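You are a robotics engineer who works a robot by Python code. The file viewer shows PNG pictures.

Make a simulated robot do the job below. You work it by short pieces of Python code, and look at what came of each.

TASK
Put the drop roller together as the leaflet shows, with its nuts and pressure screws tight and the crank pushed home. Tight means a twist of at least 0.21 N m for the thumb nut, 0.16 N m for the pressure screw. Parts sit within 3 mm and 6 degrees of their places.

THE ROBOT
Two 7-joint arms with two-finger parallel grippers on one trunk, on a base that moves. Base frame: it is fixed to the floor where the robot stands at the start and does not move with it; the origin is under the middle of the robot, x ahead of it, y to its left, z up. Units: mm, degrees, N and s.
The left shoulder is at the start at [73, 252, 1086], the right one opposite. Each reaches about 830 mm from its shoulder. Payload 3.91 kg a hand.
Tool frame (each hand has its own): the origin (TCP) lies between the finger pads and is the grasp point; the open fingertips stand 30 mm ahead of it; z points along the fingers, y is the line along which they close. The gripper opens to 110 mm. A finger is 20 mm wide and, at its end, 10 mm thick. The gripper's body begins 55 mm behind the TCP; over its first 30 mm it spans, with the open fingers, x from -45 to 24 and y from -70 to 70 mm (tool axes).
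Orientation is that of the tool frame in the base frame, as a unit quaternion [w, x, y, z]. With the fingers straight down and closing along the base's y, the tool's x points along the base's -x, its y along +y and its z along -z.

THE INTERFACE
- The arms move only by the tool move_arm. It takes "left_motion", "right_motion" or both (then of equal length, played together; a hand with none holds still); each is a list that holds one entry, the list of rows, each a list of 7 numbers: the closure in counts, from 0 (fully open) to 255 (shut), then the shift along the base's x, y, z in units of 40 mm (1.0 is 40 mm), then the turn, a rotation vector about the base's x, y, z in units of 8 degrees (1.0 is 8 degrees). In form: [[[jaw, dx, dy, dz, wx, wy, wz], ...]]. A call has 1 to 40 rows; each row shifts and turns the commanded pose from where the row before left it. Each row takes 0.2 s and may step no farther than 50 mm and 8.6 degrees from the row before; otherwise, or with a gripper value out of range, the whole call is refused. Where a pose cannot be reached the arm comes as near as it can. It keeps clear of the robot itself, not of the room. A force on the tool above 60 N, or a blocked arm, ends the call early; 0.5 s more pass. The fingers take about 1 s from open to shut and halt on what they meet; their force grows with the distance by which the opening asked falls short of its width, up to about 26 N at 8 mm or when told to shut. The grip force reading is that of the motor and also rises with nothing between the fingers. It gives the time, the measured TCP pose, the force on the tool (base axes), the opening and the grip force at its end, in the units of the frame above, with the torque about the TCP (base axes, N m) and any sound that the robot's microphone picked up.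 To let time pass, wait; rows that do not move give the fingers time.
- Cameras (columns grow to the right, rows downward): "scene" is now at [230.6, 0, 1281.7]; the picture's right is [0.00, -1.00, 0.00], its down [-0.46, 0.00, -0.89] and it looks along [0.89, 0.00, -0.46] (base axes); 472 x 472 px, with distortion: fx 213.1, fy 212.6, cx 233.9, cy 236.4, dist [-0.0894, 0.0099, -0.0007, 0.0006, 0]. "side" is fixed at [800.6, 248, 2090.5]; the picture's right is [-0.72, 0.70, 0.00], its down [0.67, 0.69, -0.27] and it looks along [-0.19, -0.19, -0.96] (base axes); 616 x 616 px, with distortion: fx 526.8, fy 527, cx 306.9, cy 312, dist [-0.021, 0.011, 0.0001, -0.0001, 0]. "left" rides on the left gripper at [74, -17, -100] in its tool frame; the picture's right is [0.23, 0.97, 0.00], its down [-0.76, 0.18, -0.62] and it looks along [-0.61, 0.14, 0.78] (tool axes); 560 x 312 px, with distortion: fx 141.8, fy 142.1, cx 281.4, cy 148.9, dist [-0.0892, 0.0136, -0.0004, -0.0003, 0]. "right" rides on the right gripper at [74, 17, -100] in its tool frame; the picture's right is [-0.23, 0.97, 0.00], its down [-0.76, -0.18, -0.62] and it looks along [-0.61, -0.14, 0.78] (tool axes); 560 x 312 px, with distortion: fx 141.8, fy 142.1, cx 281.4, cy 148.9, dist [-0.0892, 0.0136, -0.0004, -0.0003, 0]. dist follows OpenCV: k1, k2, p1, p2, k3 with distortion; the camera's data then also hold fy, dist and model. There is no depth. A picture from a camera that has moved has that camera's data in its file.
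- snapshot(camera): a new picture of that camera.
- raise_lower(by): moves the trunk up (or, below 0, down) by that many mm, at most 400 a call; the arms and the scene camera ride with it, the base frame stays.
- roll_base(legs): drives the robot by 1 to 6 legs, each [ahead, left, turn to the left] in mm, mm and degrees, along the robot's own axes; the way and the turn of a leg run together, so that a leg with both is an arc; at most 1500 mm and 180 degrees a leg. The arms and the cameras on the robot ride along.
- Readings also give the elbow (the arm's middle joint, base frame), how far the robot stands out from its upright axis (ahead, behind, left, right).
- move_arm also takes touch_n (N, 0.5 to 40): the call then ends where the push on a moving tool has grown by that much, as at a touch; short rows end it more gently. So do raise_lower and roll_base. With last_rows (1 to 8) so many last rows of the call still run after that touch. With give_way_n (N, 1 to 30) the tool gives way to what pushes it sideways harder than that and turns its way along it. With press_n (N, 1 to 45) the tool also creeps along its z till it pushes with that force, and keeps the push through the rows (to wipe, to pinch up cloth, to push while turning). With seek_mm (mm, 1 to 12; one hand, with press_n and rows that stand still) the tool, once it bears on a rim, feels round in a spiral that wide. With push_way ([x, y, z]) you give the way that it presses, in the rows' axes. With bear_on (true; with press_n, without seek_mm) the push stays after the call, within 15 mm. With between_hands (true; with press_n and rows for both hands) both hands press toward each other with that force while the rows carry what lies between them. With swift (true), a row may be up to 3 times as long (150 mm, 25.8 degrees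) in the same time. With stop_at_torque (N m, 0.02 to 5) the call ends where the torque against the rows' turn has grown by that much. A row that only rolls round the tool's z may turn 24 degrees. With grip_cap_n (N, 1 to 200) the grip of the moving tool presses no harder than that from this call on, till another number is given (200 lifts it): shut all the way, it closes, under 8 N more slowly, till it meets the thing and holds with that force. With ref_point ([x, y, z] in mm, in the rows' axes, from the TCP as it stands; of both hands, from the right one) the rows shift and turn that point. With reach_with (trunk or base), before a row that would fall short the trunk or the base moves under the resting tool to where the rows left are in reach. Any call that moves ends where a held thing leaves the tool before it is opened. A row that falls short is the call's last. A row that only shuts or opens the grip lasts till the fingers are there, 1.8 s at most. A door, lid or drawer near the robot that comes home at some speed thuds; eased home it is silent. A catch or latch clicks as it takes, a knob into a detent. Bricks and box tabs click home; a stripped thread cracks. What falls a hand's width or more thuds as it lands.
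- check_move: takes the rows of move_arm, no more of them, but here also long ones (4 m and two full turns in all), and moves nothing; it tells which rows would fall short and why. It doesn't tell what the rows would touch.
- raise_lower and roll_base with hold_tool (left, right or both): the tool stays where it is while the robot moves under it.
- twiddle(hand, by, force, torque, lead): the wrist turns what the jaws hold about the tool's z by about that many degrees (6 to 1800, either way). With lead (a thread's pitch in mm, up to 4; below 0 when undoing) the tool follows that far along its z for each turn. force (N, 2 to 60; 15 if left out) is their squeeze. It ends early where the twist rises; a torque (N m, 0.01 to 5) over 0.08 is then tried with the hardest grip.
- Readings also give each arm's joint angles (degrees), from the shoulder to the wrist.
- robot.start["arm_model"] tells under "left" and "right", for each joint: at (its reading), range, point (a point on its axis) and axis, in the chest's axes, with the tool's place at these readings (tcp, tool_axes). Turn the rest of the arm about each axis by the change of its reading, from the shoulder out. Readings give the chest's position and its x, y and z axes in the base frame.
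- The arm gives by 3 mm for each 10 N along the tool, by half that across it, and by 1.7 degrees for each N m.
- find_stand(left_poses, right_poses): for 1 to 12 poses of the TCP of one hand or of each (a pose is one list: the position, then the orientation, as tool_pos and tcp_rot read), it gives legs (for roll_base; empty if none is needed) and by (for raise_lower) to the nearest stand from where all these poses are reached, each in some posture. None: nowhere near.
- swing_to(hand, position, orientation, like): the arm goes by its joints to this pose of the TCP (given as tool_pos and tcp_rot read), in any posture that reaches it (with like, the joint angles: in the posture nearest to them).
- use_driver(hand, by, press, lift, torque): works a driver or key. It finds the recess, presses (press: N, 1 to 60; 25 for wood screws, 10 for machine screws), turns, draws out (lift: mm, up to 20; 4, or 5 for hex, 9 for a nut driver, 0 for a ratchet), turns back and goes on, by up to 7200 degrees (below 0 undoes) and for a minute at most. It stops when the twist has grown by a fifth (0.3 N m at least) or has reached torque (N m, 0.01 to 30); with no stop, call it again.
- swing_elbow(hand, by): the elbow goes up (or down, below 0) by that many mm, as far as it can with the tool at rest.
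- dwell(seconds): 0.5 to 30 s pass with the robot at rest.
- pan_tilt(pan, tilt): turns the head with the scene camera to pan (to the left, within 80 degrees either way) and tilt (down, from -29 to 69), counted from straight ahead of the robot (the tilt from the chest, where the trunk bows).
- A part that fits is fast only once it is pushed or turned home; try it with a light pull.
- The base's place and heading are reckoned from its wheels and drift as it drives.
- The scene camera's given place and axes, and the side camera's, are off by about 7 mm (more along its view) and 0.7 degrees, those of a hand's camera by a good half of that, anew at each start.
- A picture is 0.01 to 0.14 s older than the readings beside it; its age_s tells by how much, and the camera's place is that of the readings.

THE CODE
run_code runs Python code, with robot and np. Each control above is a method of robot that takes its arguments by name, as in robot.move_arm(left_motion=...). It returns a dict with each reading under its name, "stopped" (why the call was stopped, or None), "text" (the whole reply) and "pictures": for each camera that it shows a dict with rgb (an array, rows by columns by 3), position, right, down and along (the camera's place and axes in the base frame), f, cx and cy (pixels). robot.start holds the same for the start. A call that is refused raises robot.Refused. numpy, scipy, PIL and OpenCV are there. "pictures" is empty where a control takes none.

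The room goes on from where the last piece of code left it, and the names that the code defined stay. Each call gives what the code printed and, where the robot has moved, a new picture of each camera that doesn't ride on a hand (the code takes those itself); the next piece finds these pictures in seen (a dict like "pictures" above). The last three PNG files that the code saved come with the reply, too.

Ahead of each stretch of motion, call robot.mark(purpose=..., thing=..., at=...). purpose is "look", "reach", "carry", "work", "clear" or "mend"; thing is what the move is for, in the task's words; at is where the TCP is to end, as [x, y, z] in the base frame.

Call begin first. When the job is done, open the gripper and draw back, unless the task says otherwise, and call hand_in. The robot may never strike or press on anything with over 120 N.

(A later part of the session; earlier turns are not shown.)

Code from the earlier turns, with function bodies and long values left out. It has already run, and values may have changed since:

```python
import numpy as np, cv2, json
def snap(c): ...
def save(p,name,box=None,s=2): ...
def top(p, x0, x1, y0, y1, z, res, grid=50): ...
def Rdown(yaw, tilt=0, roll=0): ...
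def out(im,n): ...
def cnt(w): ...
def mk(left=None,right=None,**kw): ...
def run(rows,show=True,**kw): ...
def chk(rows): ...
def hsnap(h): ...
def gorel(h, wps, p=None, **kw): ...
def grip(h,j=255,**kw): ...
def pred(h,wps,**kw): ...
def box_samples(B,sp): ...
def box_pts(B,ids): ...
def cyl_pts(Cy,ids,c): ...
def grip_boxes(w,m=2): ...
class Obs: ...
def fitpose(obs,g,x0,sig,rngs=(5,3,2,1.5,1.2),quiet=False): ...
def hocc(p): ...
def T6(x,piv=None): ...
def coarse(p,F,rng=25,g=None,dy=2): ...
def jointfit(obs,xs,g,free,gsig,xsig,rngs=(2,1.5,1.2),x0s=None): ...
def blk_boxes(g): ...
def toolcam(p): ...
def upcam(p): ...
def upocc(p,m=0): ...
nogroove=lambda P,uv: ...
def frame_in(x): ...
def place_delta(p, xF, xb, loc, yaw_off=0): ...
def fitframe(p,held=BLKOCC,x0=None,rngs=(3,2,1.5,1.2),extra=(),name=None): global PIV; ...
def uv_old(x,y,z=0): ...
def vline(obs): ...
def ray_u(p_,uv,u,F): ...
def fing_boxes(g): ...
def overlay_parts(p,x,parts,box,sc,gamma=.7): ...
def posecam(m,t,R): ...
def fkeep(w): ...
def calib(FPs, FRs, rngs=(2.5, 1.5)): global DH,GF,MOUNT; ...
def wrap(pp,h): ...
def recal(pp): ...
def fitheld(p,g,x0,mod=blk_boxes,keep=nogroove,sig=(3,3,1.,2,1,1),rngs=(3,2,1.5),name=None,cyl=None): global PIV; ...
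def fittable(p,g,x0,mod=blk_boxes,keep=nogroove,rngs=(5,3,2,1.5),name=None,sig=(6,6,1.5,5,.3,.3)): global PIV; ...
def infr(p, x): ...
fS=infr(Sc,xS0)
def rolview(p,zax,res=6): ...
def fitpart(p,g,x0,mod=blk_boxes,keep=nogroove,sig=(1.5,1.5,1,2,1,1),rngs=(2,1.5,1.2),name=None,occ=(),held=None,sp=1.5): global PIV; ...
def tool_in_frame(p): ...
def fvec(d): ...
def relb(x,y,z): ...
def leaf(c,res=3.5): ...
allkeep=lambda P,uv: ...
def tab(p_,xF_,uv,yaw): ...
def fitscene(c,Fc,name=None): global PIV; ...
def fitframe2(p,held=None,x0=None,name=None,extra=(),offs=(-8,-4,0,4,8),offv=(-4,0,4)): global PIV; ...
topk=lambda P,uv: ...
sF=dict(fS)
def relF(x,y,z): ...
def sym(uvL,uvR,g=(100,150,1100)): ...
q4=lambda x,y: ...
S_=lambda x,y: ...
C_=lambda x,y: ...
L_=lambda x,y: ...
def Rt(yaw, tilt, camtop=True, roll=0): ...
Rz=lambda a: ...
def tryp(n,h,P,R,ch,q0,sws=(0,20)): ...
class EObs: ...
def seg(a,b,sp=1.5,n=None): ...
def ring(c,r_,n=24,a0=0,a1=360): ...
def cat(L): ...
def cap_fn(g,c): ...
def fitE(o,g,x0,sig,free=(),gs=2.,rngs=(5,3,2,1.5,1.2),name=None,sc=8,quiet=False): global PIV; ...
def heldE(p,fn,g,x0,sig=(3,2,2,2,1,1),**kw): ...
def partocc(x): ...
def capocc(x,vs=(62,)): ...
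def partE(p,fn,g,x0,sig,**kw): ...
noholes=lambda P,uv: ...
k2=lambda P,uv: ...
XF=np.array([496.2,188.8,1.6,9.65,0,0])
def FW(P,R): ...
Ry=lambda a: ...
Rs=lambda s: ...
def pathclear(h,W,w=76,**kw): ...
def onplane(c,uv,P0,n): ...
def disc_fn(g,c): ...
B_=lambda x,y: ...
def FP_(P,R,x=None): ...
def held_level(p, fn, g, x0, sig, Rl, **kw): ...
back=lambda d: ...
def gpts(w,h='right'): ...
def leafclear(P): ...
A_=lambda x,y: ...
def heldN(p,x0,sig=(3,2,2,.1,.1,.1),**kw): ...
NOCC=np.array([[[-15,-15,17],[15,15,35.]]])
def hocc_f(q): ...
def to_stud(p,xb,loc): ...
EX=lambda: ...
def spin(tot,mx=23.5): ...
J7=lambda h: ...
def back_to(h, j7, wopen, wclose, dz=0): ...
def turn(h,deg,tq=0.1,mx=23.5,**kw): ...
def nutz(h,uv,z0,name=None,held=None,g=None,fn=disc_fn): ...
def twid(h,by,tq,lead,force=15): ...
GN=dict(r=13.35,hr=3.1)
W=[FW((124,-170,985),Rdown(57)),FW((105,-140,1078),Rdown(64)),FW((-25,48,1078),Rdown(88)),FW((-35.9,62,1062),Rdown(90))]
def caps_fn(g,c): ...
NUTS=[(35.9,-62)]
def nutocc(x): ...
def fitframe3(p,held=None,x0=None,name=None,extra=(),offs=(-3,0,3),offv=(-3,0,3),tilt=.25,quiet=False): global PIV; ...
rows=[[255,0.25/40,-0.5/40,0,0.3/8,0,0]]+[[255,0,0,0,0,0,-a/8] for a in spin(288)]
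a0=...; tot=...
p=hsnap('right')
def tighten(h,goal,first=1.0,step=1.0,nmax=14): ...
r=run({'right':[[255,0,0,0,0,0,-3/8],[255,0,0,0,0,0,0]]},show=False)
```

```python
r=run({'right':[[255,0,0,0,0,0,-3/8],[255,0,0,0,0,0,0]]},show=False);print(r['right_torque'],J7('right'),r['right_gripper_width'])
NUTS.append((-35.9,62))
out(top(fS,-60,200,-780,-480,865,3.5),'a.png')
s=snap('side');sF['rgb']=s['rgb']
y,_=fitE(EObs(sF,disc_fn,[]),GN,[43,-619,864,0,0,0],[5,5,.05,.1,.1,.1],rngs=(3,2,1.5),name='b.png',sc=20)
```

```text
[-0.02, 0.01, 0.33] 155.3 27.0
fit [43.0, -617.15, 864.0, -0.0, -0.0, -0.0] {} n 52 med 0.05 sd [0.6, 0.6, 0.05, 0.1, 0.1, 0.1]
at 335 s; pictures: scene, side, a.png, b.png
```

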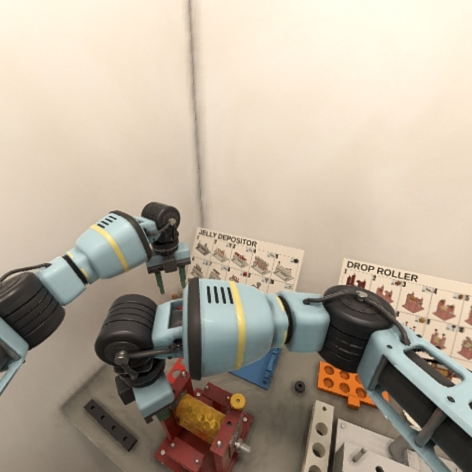

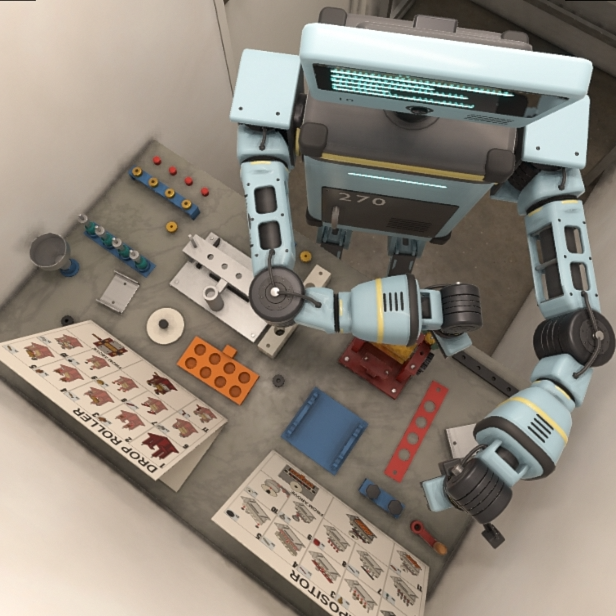

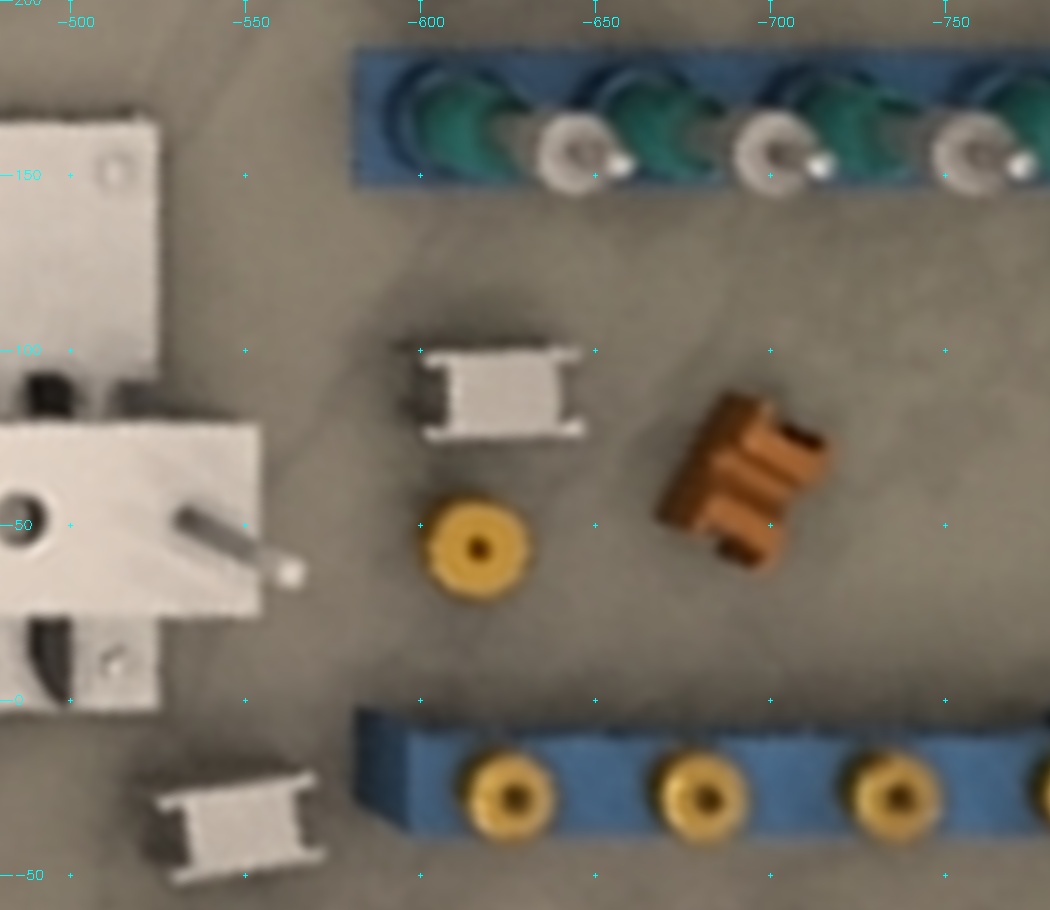

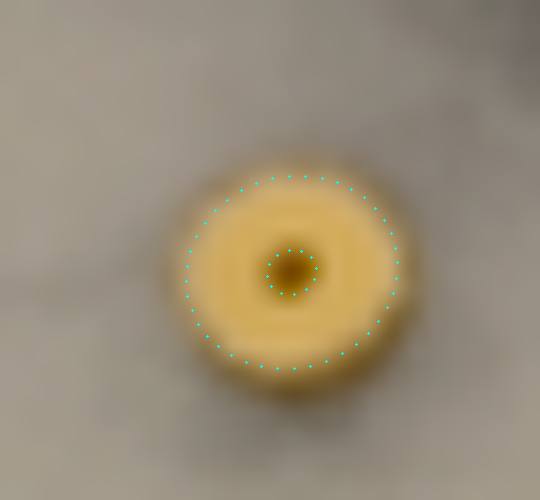

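```python
robot.mark(purpose='clear',thing='thumb nut',at=FW((-36,62,1068),Rdown(0))[0].round().tolist())
j=cnt(38)
r=run({'right':[[j,0,0,0,0,0,.8/8],[j,0,0,.15,0,0,0],[j,0,0,.3,0,0,0],[j,0,0,.2,0,0,0]]})
p=hsnap('right');pN2=p;x=fitframe3(p,None,offs=(-1,1),offv=(-1,1));print(tool_in_frame(p))
xn,_=partE(p,disc_fn,GN,[-35.9,62,1023,0,0,0],[.2,.2,3,.1,.1,.1],free=('r',),rngs=(3,2,1.5),name='a.png',sc=16)
xn,_=partE(p,disc_fn,GN,[35.9,-62,1023,0,0,0],[.2,.2,3,.1,.1,.1],free=('r',),rngs=(3,2,1.5),name='b.png',sc=16)
W=[FW((70,-130,1075),Rdown(-160)),FW((155,-400,1065),Rdown(-100)),FW((112,-590,1030),Rdown(-58)),FW((48,-615,945),Rdown(-45)),FW((43,-617.2,915),Rdown(-45))]
Q,E=pred('right',W,rnd=50);rows=mk(right=W,rnd=50);print(len(rows['right']),chk(rows))
```

```text
t 335.9 stopped: None
  right pos [ 450.   245.1 1070.7] uvz [ -36.1   63.2 1070.7] yaw,roll,tilt [160.1  -0.3   0.2] F [0.1, -0.6, 0.1] T [-0.01, 0.0, -0.04] w 37.7 0.1
    q [94.5, -9.2, -83.9, 91.4, -95.1, 96.8, 155.6] elbow uvz [ 118.8 -201.9 1227.5]
   {"right joints allow a turn about the tool's z of": [20.0, -320.0], 'stops so far': 1}
fit [496.17, 187.53, 2.67, 9.61, 0.14, -0.11] n 565 med px 0.18 sd [0.1, 0.11, 0.24, 0.07, 0.12, 0.14]
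(array([ -36.5,   61.6, 1068.1]), array([150.3,  -0. ,  -0.4]))
fit [-35.8, 62.06, 1021.24, -0.0, 0.0, 0.0] {'r': 13.6} n 52 med 0.14 sd [0.35, 0.26, 0.9, 0.1, 0.1, 0.1, 0.2]
numpy/_core/fromnumeric.py:3860: RuntimeWarning: Mean of empty slice.
  return _methods._mean(a, axis=axis, dtype=dtype,
numpy/_core/_methods.py:144: RuntimeWarning: invalid value encountered in scalar divide
  ret = ret.dtype.type(ret / rcount)
fit [35.9, -62.0, 1023.0, 0.0, 0.0, 0.0] {'r': 13.35} n 0 med nan sd [0.2, 0.2, 3.0, 0.1, 0.1, 0.1, 2.0]
Traceback (most recent call last):
  File "code150", line 7, in <module>
    xn,_=partE(p,disc_fn,GN,[35.9,-62,1023,0,0,0],[.2,.2,3,.1,.1,.1],free=('r',),rngs=(3,2,1.5),name='b.png',sc=16)
         ~~~~~^^^^^^^^^^^^^^^^^^^^^^^^^^^^^^^^^^^^^^^^^^^^^^^^^^^^^^^^^^^^^^^^^^^^^^^^^^^^^^^^^^^^^^^^^^^^^^^^^^^^^
  File "code110", line 12, in partE
    return fitE(EObs(c,fn,oc,kw.pop('keep',None)),g,x0,sig,**kw)
  File "code105", line 46, in fitE
    if name: out(O[0].draw(G_(y),*T6(y[:6]),sc=sc),name)
                 ~~~~~~~~~^^^^^^^^^^^^^^^^^^^^^^^^
  File "code30", line 77, in draw
    box=np.r_[np.maximum(uv.min(0)-8,0),np.minimum(uv.max(0)+8,p['rgb'].shape[1::-1])].astype(int)
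                         ~~~~~~^^^
ValueError: zero-size array to reduction operation minimum which has no identity
at 336 s; pictures: scene, side, a.png
```

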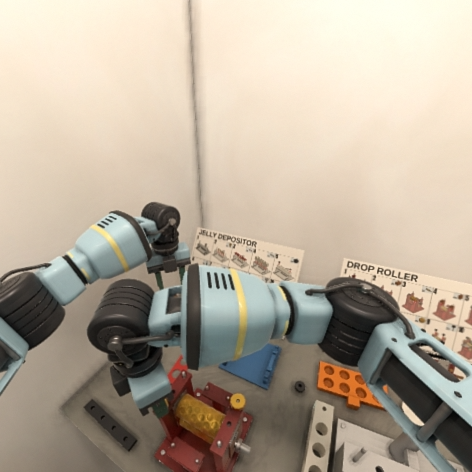

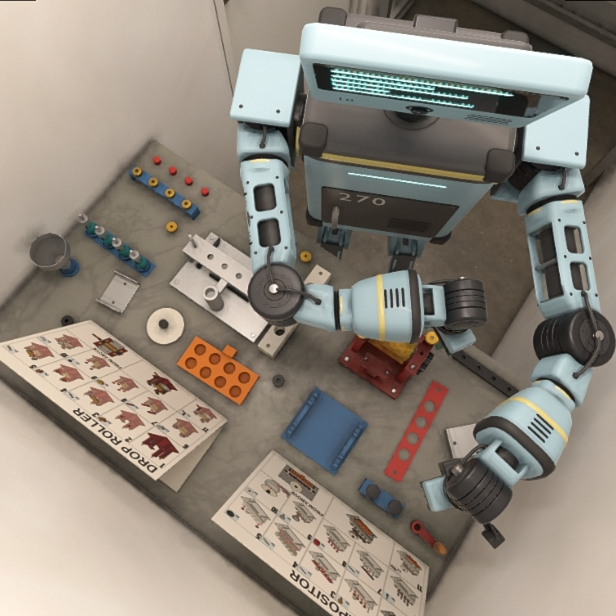

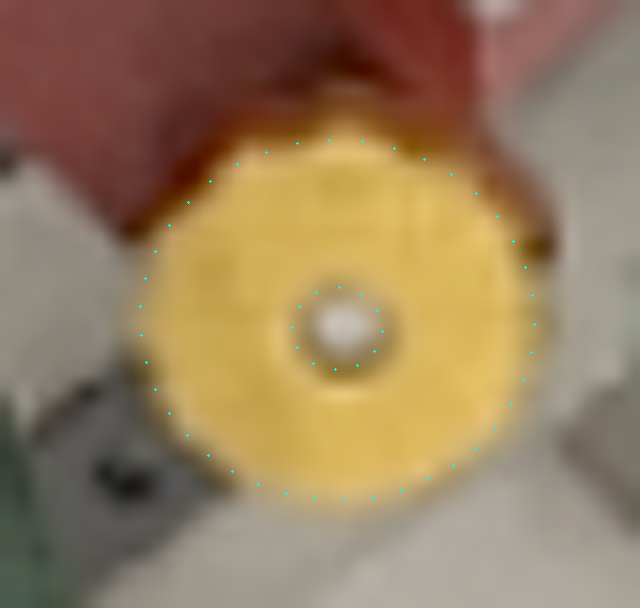

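```python
W=[FW((70,-130,1075),Rdown(-160)),FW((155,-400,1065),Rdown(-100)),FW((112,-590,1030),Rdown(-58)),FW((48,-615,945),Rdown(-45)),FW((43,-617.2,915),Rdown(-45))]
Q,E=pred('right',W,rnd=50);rows=mk(right=W,rnd=50);t=chk(rows);print(len(rows['right']),t)
if 'every row' in t and E[:,1].min()>-760:
    robot.mark(purpose='reach',thing='thumb nut',at=FW((43,-617.2,884),Rdown(-45))[0].round().tolist())
    r=run(rows)
    p=hsnap('right');pf=infr(p,XF);tF,RFm=frame_in(XF)
    print('tool in frame',RFm.inv().apply(p['tp']-tF))
    xn,g_=fitE(EObs(pf,disc_fn,[]),GN,[43,-617.2,864,0,0,0],[6,6,.1,.1,.1,.1],free=('r','hr'),name='a.png',sc=20,rngs=(7,5,3,2,1.5))
    save(p,'b.png',s=2.5)
```

```text
right elbow v range -751.0 -216.0 z min 1224.0 end [-164.3 -749.3 1293.3] q end [  81.6  126.4 -115.3  134.7 -112.5   54.8  -96. ] margin [76. 17. 32.  5. 51. 17. 20.]
25 every row is in reach
t 341.4 stopped: None
  right pos [ 641.9 -411.9  915.9] uvz [  42.9 -616.6  915.9] yaw,roll,tilt [-35.5   0.1   0.1] F [-0.2, 0.6, 0.4] T [-0.04, 0.03, -0.02] w 37.7 0.0
    q [81.5, 126.6, -115.4, 134.5, -112.4, 54.4, -96.3] elbow uvz [-166.8 -747.8 1292. ]
   {"right joints allow a turn about the tool's z of": [280.0, -80.0], 'stops so far': 1}
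tool in frame [  42.5 -617.7  915.3]
fit [44.4, -618.78, 864.0, 0.0, 0.0, -0.0] {'r': 13.57, 'hr': 3.04} n 52 med 0.15 sd [0.24, 0.24, 0.1, 0.1, 0.1, 0.1, 0.2, 0.29]
at 341 s; pictures: scene, side, a.png, b.png
```

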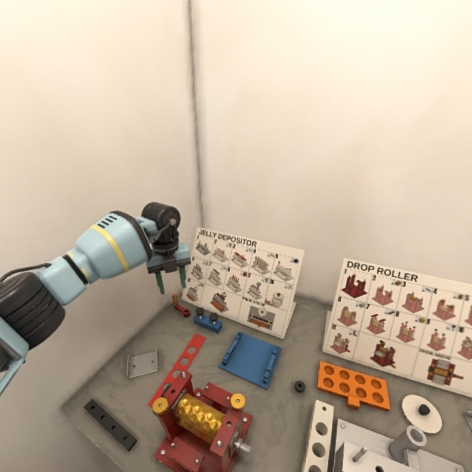

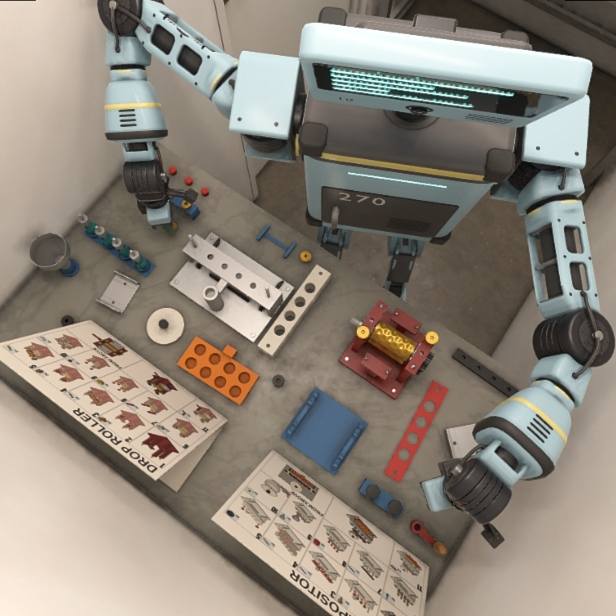

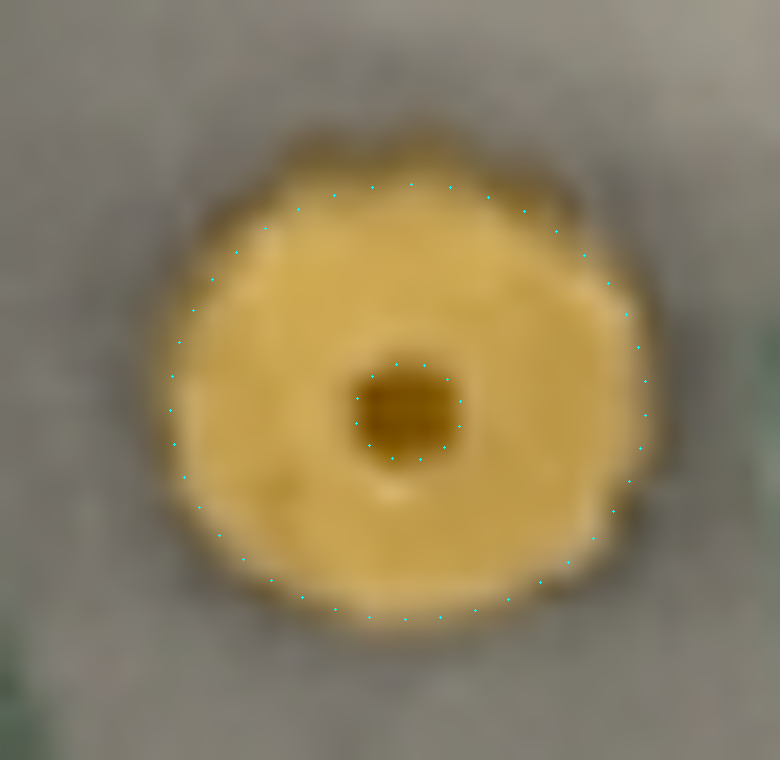

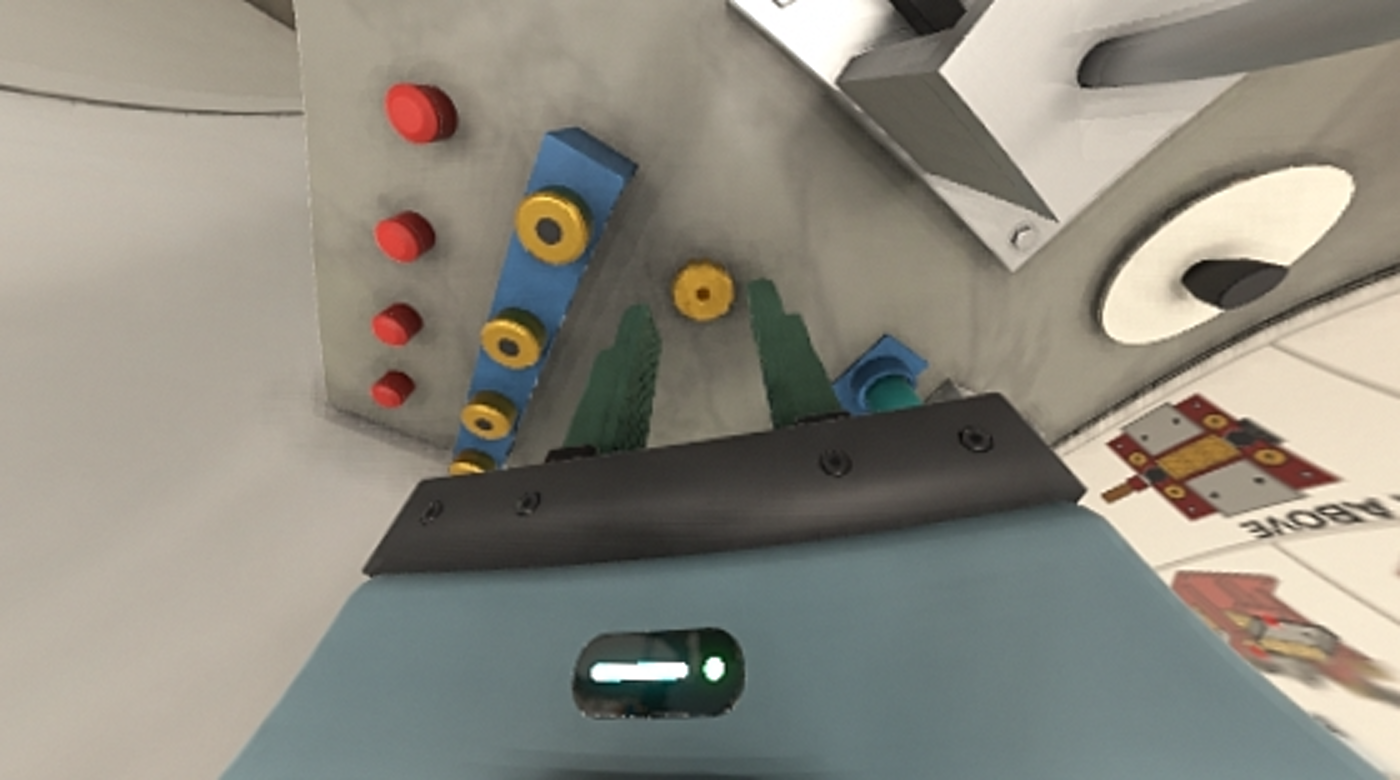

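```python
r=gorel('right',[FP_(np.array([44.3,-618.7,884.0]),Rdown(-45))+(cnt(36),)],p,step=12)
r=grip('right')
p=hsnap('right')
xn,_=heldN(p,[0,0,-20,0,0,0],sig=(3,2,.1,.1,.1,.1),free=('r','hr'),name='b.png',sc=20)
print('tool in frame',RFm.inv().apply(p['tp']-tF))
W=[FW((48,-615,945),Rdown(-42)),FW((112,-590,1040),Rdown(-20)),FW((155,-400,1070),Rdown(20)),FW((60,-170,1080),Rdown(68)),FW((-30,-68,1078),Rdown(98)),FW((-35.9,-62,1062),Rdown(100))]
Q,E=pred('right',W,rnd=40);rows=mk(right=W,rnd=40);t=chk(rows);print(len(rows['right']),t,Q[:,6].round())
```

```text
t 342.7 stopped: None
  right pos [ 643.3 -413.3  884.7] uvz [  44.1 -618.2  884.7] yaw,roll,tilt [-35.5   0.2  -0.1] F [-0.4, -0.1, -0.6] T [0.03, 0.02, -0.01] w 36.2 0.1
    q [82.2, 121.9, -121.4, 130.9, -116.9, 49.9, -92.8] elbow uvz [-142.2 -751.6 1285.3]
   {"right joints allow a turn about the tool's z of": [280.0, -90.0], 'stops so far': 1}
t 343.3 stopped: None
  right pos [ 643.3 -413.3  884.7] uvz [  44.1 -618.2  884.7] yaw,roll,tilt [-35.5   0.2  -0.1] F [1.2, 0.7, 1.0] T [0.01, 0.01, -0.02] w 26.8 26.2
    q [82.2, 121.9, -121.4, 130.9, -116.9, 49.9, -92.8] elbow uvz [-142.2 -751.6 1285.3]
   {'left_mean force': [-0.21, 0.02, 0.28], 'right_mean force': [-0.07, -0.13, -0.07], "right joints allow a turn about the tool's z of": [280.0, -90.0], 'stops so far': 1}
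fit [0.45, 0.03, -20.0, 0.0, -0.0, 0.0] {'r': 13.91, 'hr': 3.11} n 42 med 0.18 sd [0.24, 0.26, 0.1, 0.1, 0.1, 0.1, 0.23, 0.25]
tool in frame [  44.4 -618.5  883.8]
right elbow v range -751.0 -288.0 z min 1201.0 end [ 168.  -287.8 1201.1] q end [  90.1    7.6  -82.2  120.4  -94.8  100.3 -142.3] margin [79. 19. 30.  4. 50. 13. 30.]
22 every row is in reach [ -95. -100. -108. -116. -121. -122. -121. -121. -121. -122. -122. -121. -120. -120. -121. -124. -126. -130. -133. -138. -141. -142.]
at 343 s; pictures: scene, side, b.png
```

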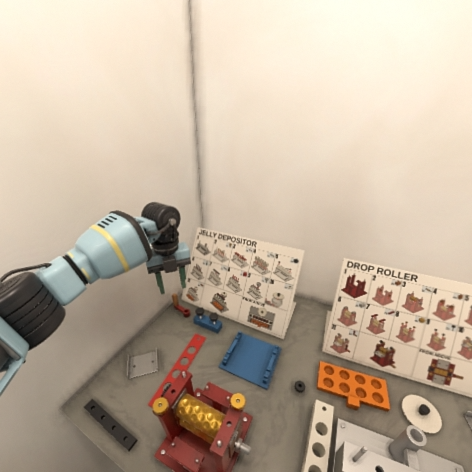

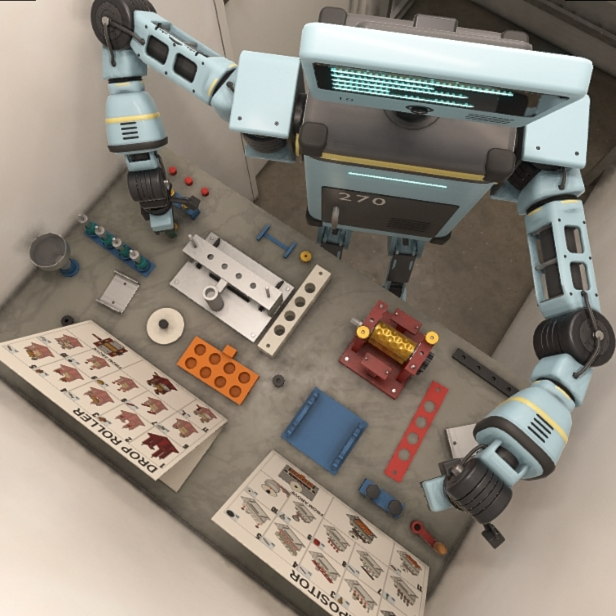

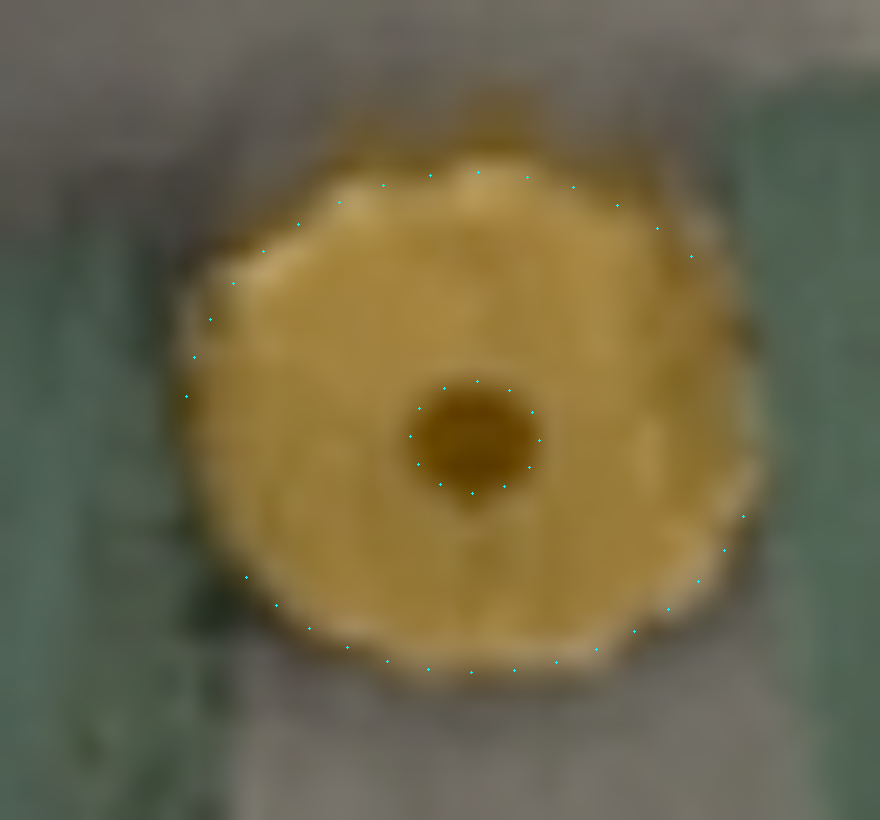

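```python
robot.mark(purpose='carry',thing='thumb nut',at=FW((-35.9,-62,1048),Rdown(100))[0].round().tolist())
r=run(rows)
p=hsnap('right');x=fitframe3(p,NOCC,name='a.png');print(tool_in_frame(p))
xn,_=heldN(p,[0,0,-20,0,0,0],sig=(3,2,.1,.1,.1,.1),free=('r','hr'),name='b.png',sc=20)
```

```text
t 348.2 stopped: None
  right pos [ 471.7  121.7 1062.7] uvz [ -35.4  -62.  1062.7] yaw,roll,tilt [110.   -0.1   0.3] F [-0.6, 0.5, -0.9] T [0.0, -0.01, -0.02] w 26.7 25.7
    q [93.1, 8.1, -84.3, 120.8, -93.4, 97.2, -142.3] elbow uvz [ 174.4 -289.1 1217.8]
   {"right joints allow a turn about the tool's z of": [310.0, -30.0], 'stops so far': 1}
fit [495.81, 188.4, 1.99, 9.7, 0.02, -0.14] n 380 med px 0.19 sd [0.28, 0.32, 0.79, 0.18, 0.16, 0.13]
(array([ -35.9,  -62.9, 1062.5]), array([100.4,  -0.5,  -0.2]))
fit [0.55, -0.1, -20.0, 0.0, 0.0, 0.0] {'r': 14.18, 'hr': 3.06} n 40 med 0.2 sd [0.25, 0.27, 0.1, 0.1, 0.1, 0.1, 0.26, 0.24]
at 348 s; pictures: scene, side, a.png, b.png
```

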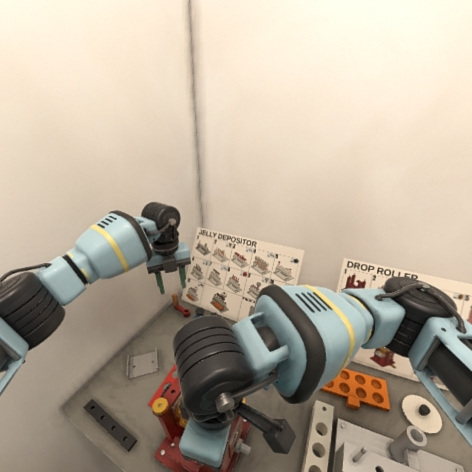

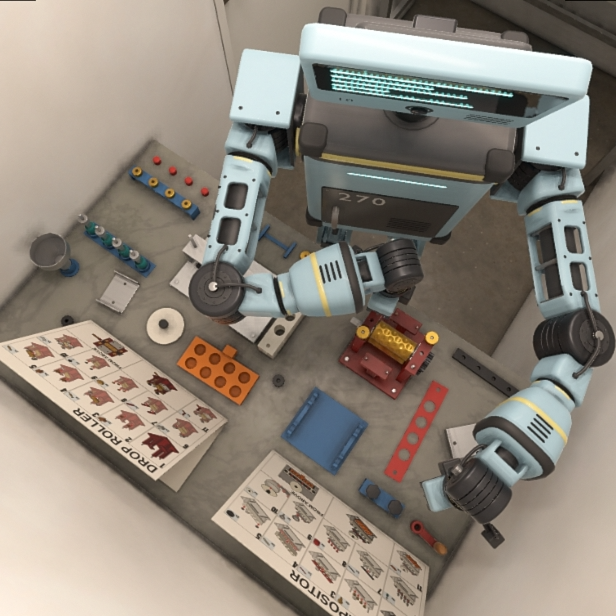

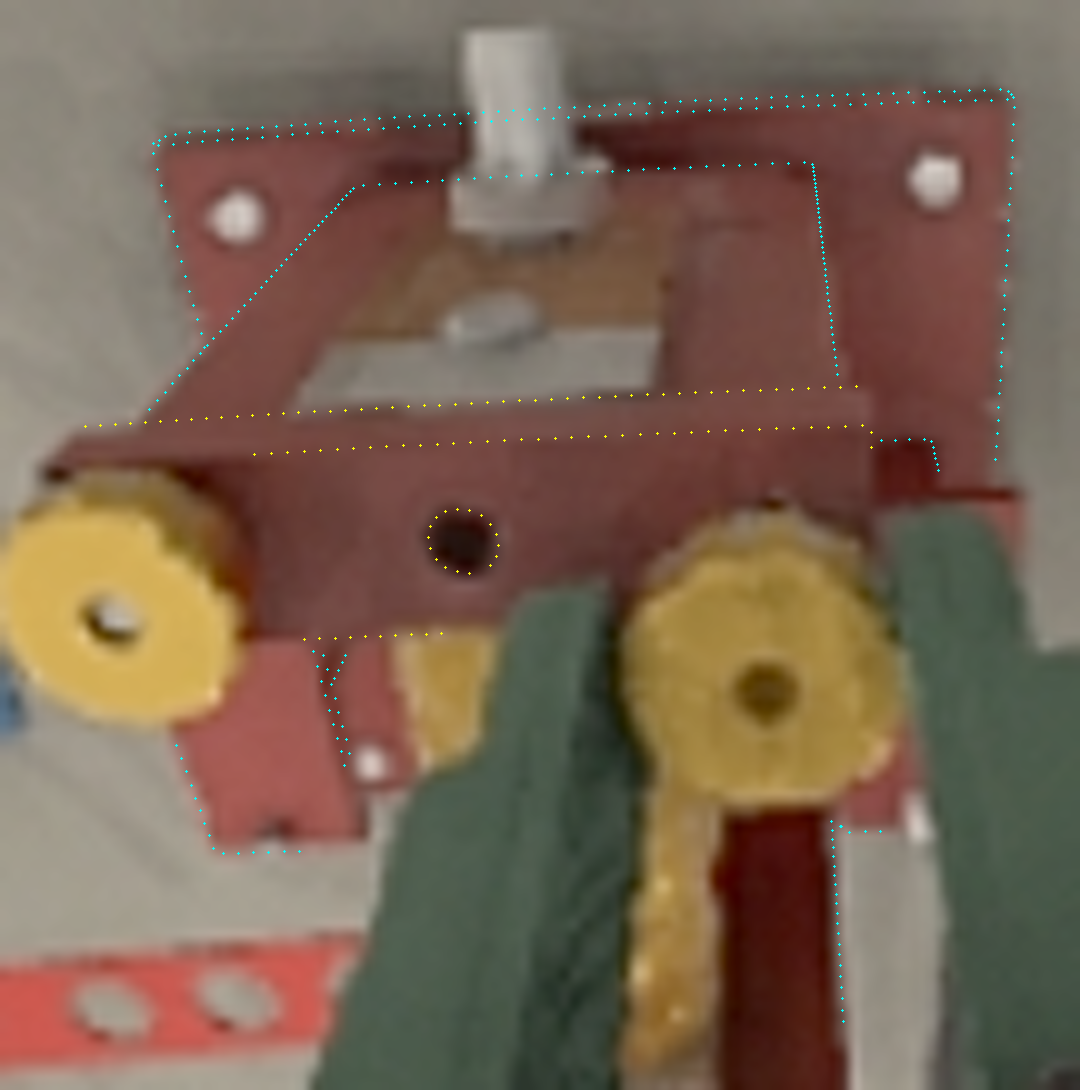

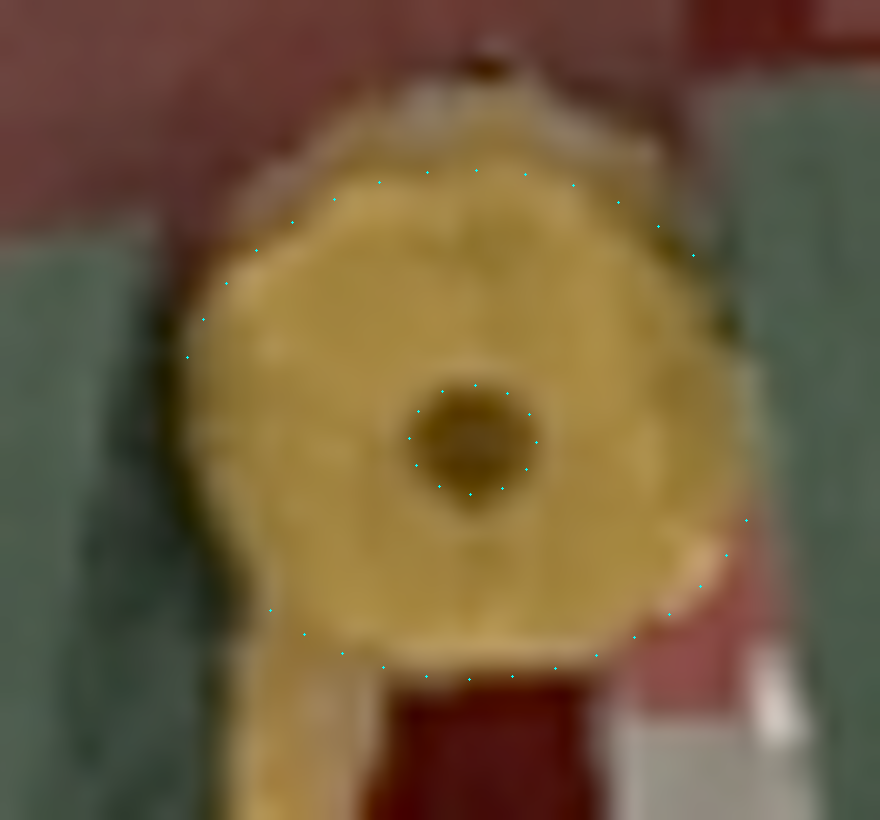

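```python
pStub=p
xnb=np.array([0.7,0.0,-34,0,0,0])
d=to_stud(p,xnb,[-36.1,-61.9,1024.5]);print(d)
rows=[[255,*(d/40),0,0,0]]+[[255,0,0,-1.3/40,0,0,0]]*7+[[255,0,0,-.8/40,0,0,0]]*5
r=run({'right':rows},touch_n=6)
p=hsnap('right');x=fitframe3(p,NOCC,x0=x,offs=(0,),offv=(-1,1));print(tool_in_frame(p));pStub2=p
```

```text
[-0.1 -0.  -4. ]
t 350.9 stopped: None
  right pos [ 471.2  122.7 1048.6] uvz [ -35.7  -61.  1048.6] yaw,roll,tilt [110.   -0.1  -0.2] F [1.1, 1.3, 1.6] T [0.0, -0.02, -0.02] w 26.6 26.2
    q [91.8, 8.1, -86.3, 120.5, -95.5, 96.3, -142.5] elbow uvz [ 169.6 -287.1 1206.3]
   {"right joints allow a turn about the tool's z of": [310.0, -30.0], 'stops so far': 1}
fit [494.67, 188.93, 2.38, 9.47, -0.17, -0.04] n 369 med px 0.22 sd [0.38, 0.34, 0.8, 0.2, 0.24, 0.12]
(array([ -35.3,  -62.5, 1046.2]), array([100.3,  -0.1,  -0.1]))
at 351 s; pictures: scene, side
```

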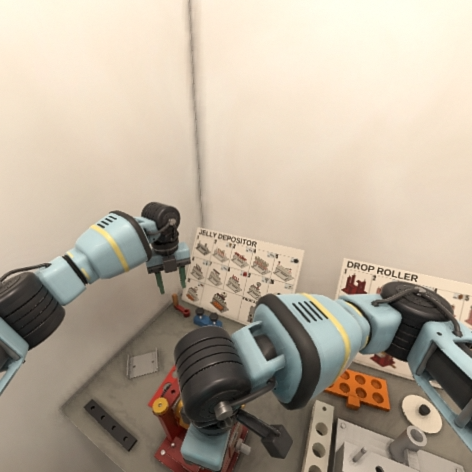

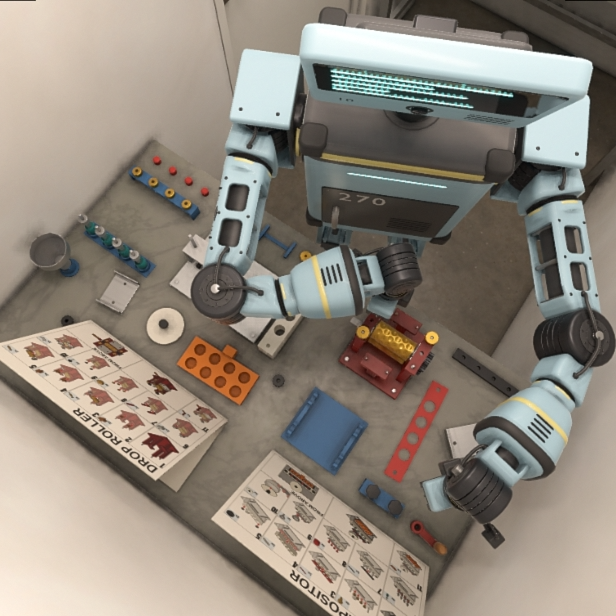

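```python
def rundown(h,first,jstart,stroke,nmax,wo,wc,dz,tq=0.13,d0=(0,0,0),press=4):
    rows=[[255,*(np.array(d0)/40),0,0,0]]+[[255,0,0,0,0,0,-a/8] for a in spin(first)]
    t=chk({h:rows})
    if 'every row' not in t: print('NOT RUN',t);return
    a0=J7(h);r=run({h:rows},press_n=press,stop_at_torque=0.17);tot=J7(h)-a0
    if not r['stopped']:
      for k in range(nmax):
        r=back_to(h,jstart,wo,wc,dz=dz if k else 0)
        if r is None: break
        a0=J7(h);r=turn(h,stroke,tq=tq)
        if r is None: break
        tot+=J7(h)-a0
        if r['stopped']: break
    print('total',tot);return tot
robot.mark(purpose='work',thing='thumb nut',at=FW((-35.9,-62,1042),Rdown(0))[0].round().tolist())
tot=rundown('right',287,-148,294,4,36,23.3,-1.2,d0=(0.1,0.4,0))
```

```text
t 355.1 stopped: None
  right pos [ 470.2  123.4 1047. ] uvz [ -36.6  -60.1 1047. ] yaw,roll,tilt [-177.    -0.3   -0.2] F [1.4, 1.6, 3.3] T [0.0, -0.05, 0.04] w 26.6 25.8
    q [77.5, 6.0, -75.2, 120.7, -104.1, 111.1, 141.8] elbow uvz [ 145.1 -287.8 1134.1]
   {"right joints allow a turn about the tool's z of": [30.0, -310.0], 'stops so far': 1}
t 363.2 turned 294 j7 148.5 j6 96.7 z 1044.1 F [-0.2, 0.7, -2.5] T [0.0, -0.02, -0.03] w 26.9 12.9 el [ 170. -292. 1202.] None {}
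t 370.4 turned 293 j7 146.0 j6 97.5 z 1045.8 F [1.6, 2.0, 0.2] T [-0.05, 0.02, 0.05] w 27.3 12.8 el [ 171. -291. 1196.] None {}
t 377.1 turned 293 j7 145.9 j6 97.8 z 1043.8 F [1.7, 1.8, -0.2] T [0.08, -0.08, 0.02] w 27.3 12.6 el [ 166. -291. 1195.] None {}
t 384.4 turned 290 j7 142.7 j6 97.7 z 1044.2 F [1.0, 0.8, -0.4] T [-0.04, 0.02, -0.13] w 27.0 9.9 el [ 168. -290. 1194.] stopped in row 14 (right hand): the torque grew by the amount asked; the commanded pose is now the measured one {}
total 1454.8000000000002
at 384 s; pictures: scene, side
```

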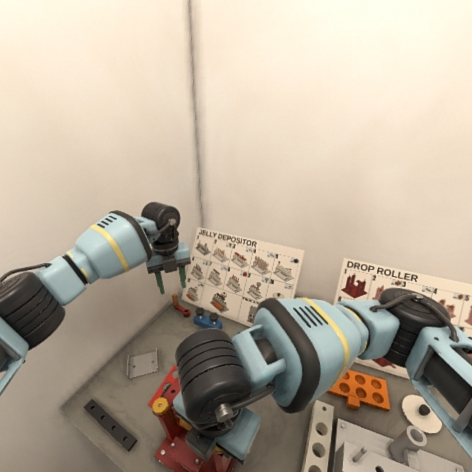

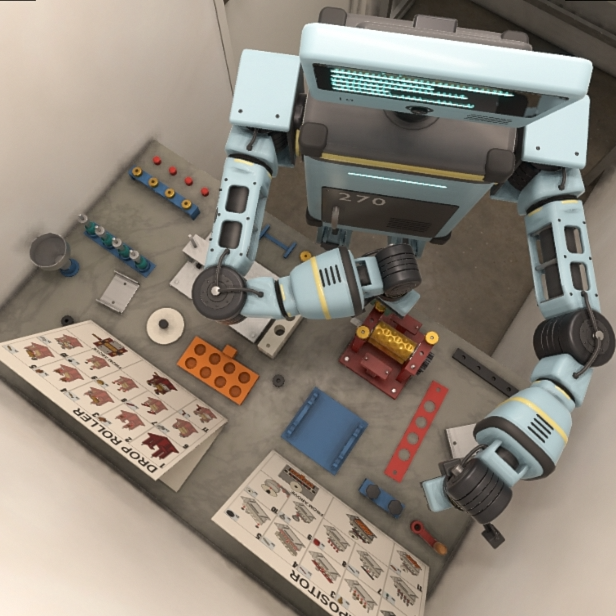

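```python
def nip(h,deg,guard=0.42):
    rows=[[255,0,0,0,0,0,0]]+[[255,0,0,0,0,0,-deg*k/8] for k in(.25,.3,.25,.2)]+[[255,0,0,0,0,0,0]]
    r=run({h:rows},show=False,stop_at_torque=guard);print(r['time'],r[h+'_torque'],r[h+'_wrist_force'],J7(h),r[h+'_gripper_width'],r['stopped'],[(k_,v) for k_,v in r.items() if 'sound' in k_ or 'hear' in k_]);return r
r=nip('right',13.5)
```

```text
387.0 [-0.14, 0.07, 0.19] [1.0, -0.2, 2.6] 155.4 26.3 None []
at 387 s; pictures: scene, side
```

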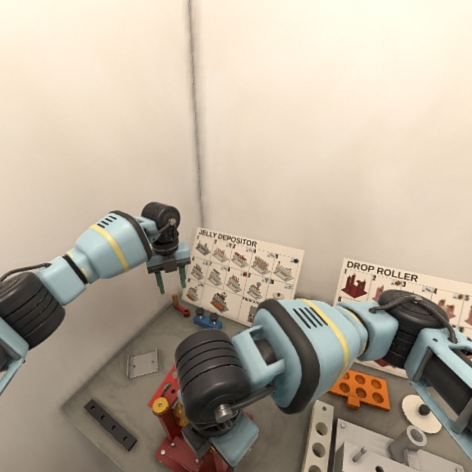

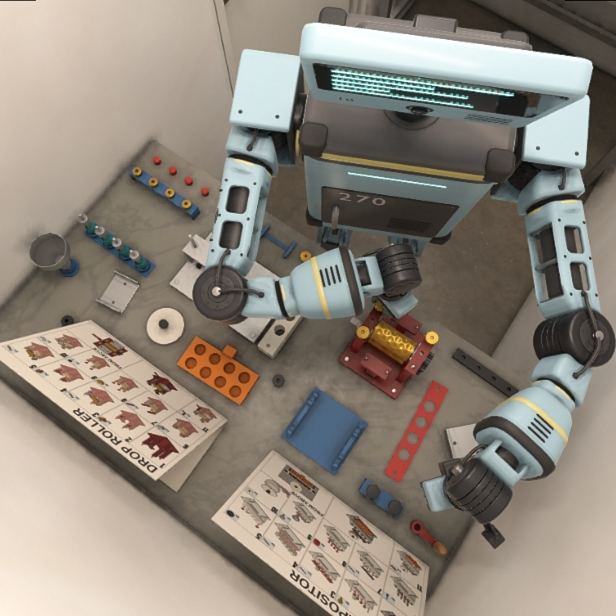

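```python
r=run({'right':[[255,0,0,0,0,0,-a/8] for a in(2.5,3,2.5,0)]},show=False,stop_at_torque=0.3);print(r['right_torque'],r['right_wrist_force'],J7('right'),r['right_gripper_width'],r['stopped'])
```

```text
[0.1, -0.13, 0.26] [0.1, -0.2, 2.9] 163.1 26.3 None
at 389 s; pictures: scene, side
```

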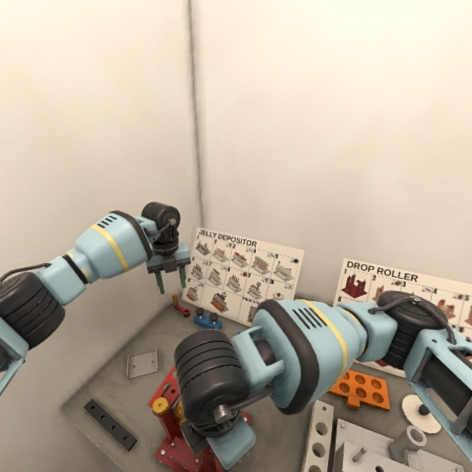

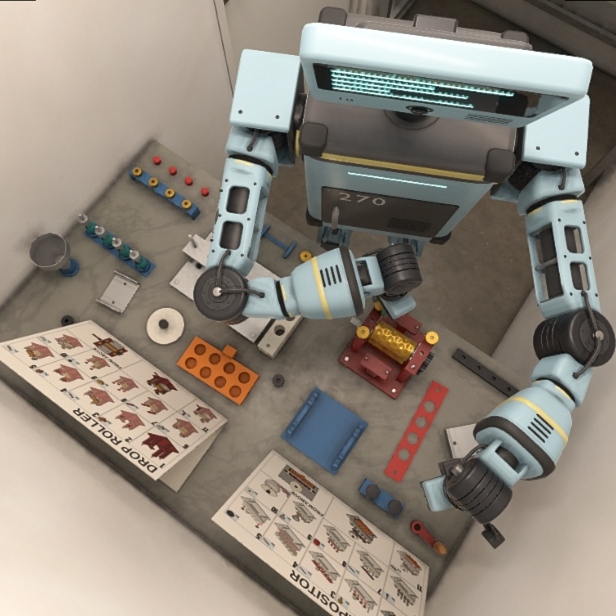

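```python
r=run({'right':[[255,0,0,0,0,0,-a/8] for a in(2.3,2.2,0)]},show=False);print(r['right_torque'],r['right_wrist_force'],J7('right'),r['right_gripper_width'],r['stopped'])
out(top(fS,150,380,-760,-480,855,4),'a.png')
s=snap('side');sF['rgb']=s['rgb'];out(top(sF,-20,160,170,360,855,5),'b.png')
```

```text
[-0.03, 0.01, 0.28] [0.9, 1.6, 3.1] 167.7 26.5 None
at 389 s; pictures: scene, side, a.png, b.png
```

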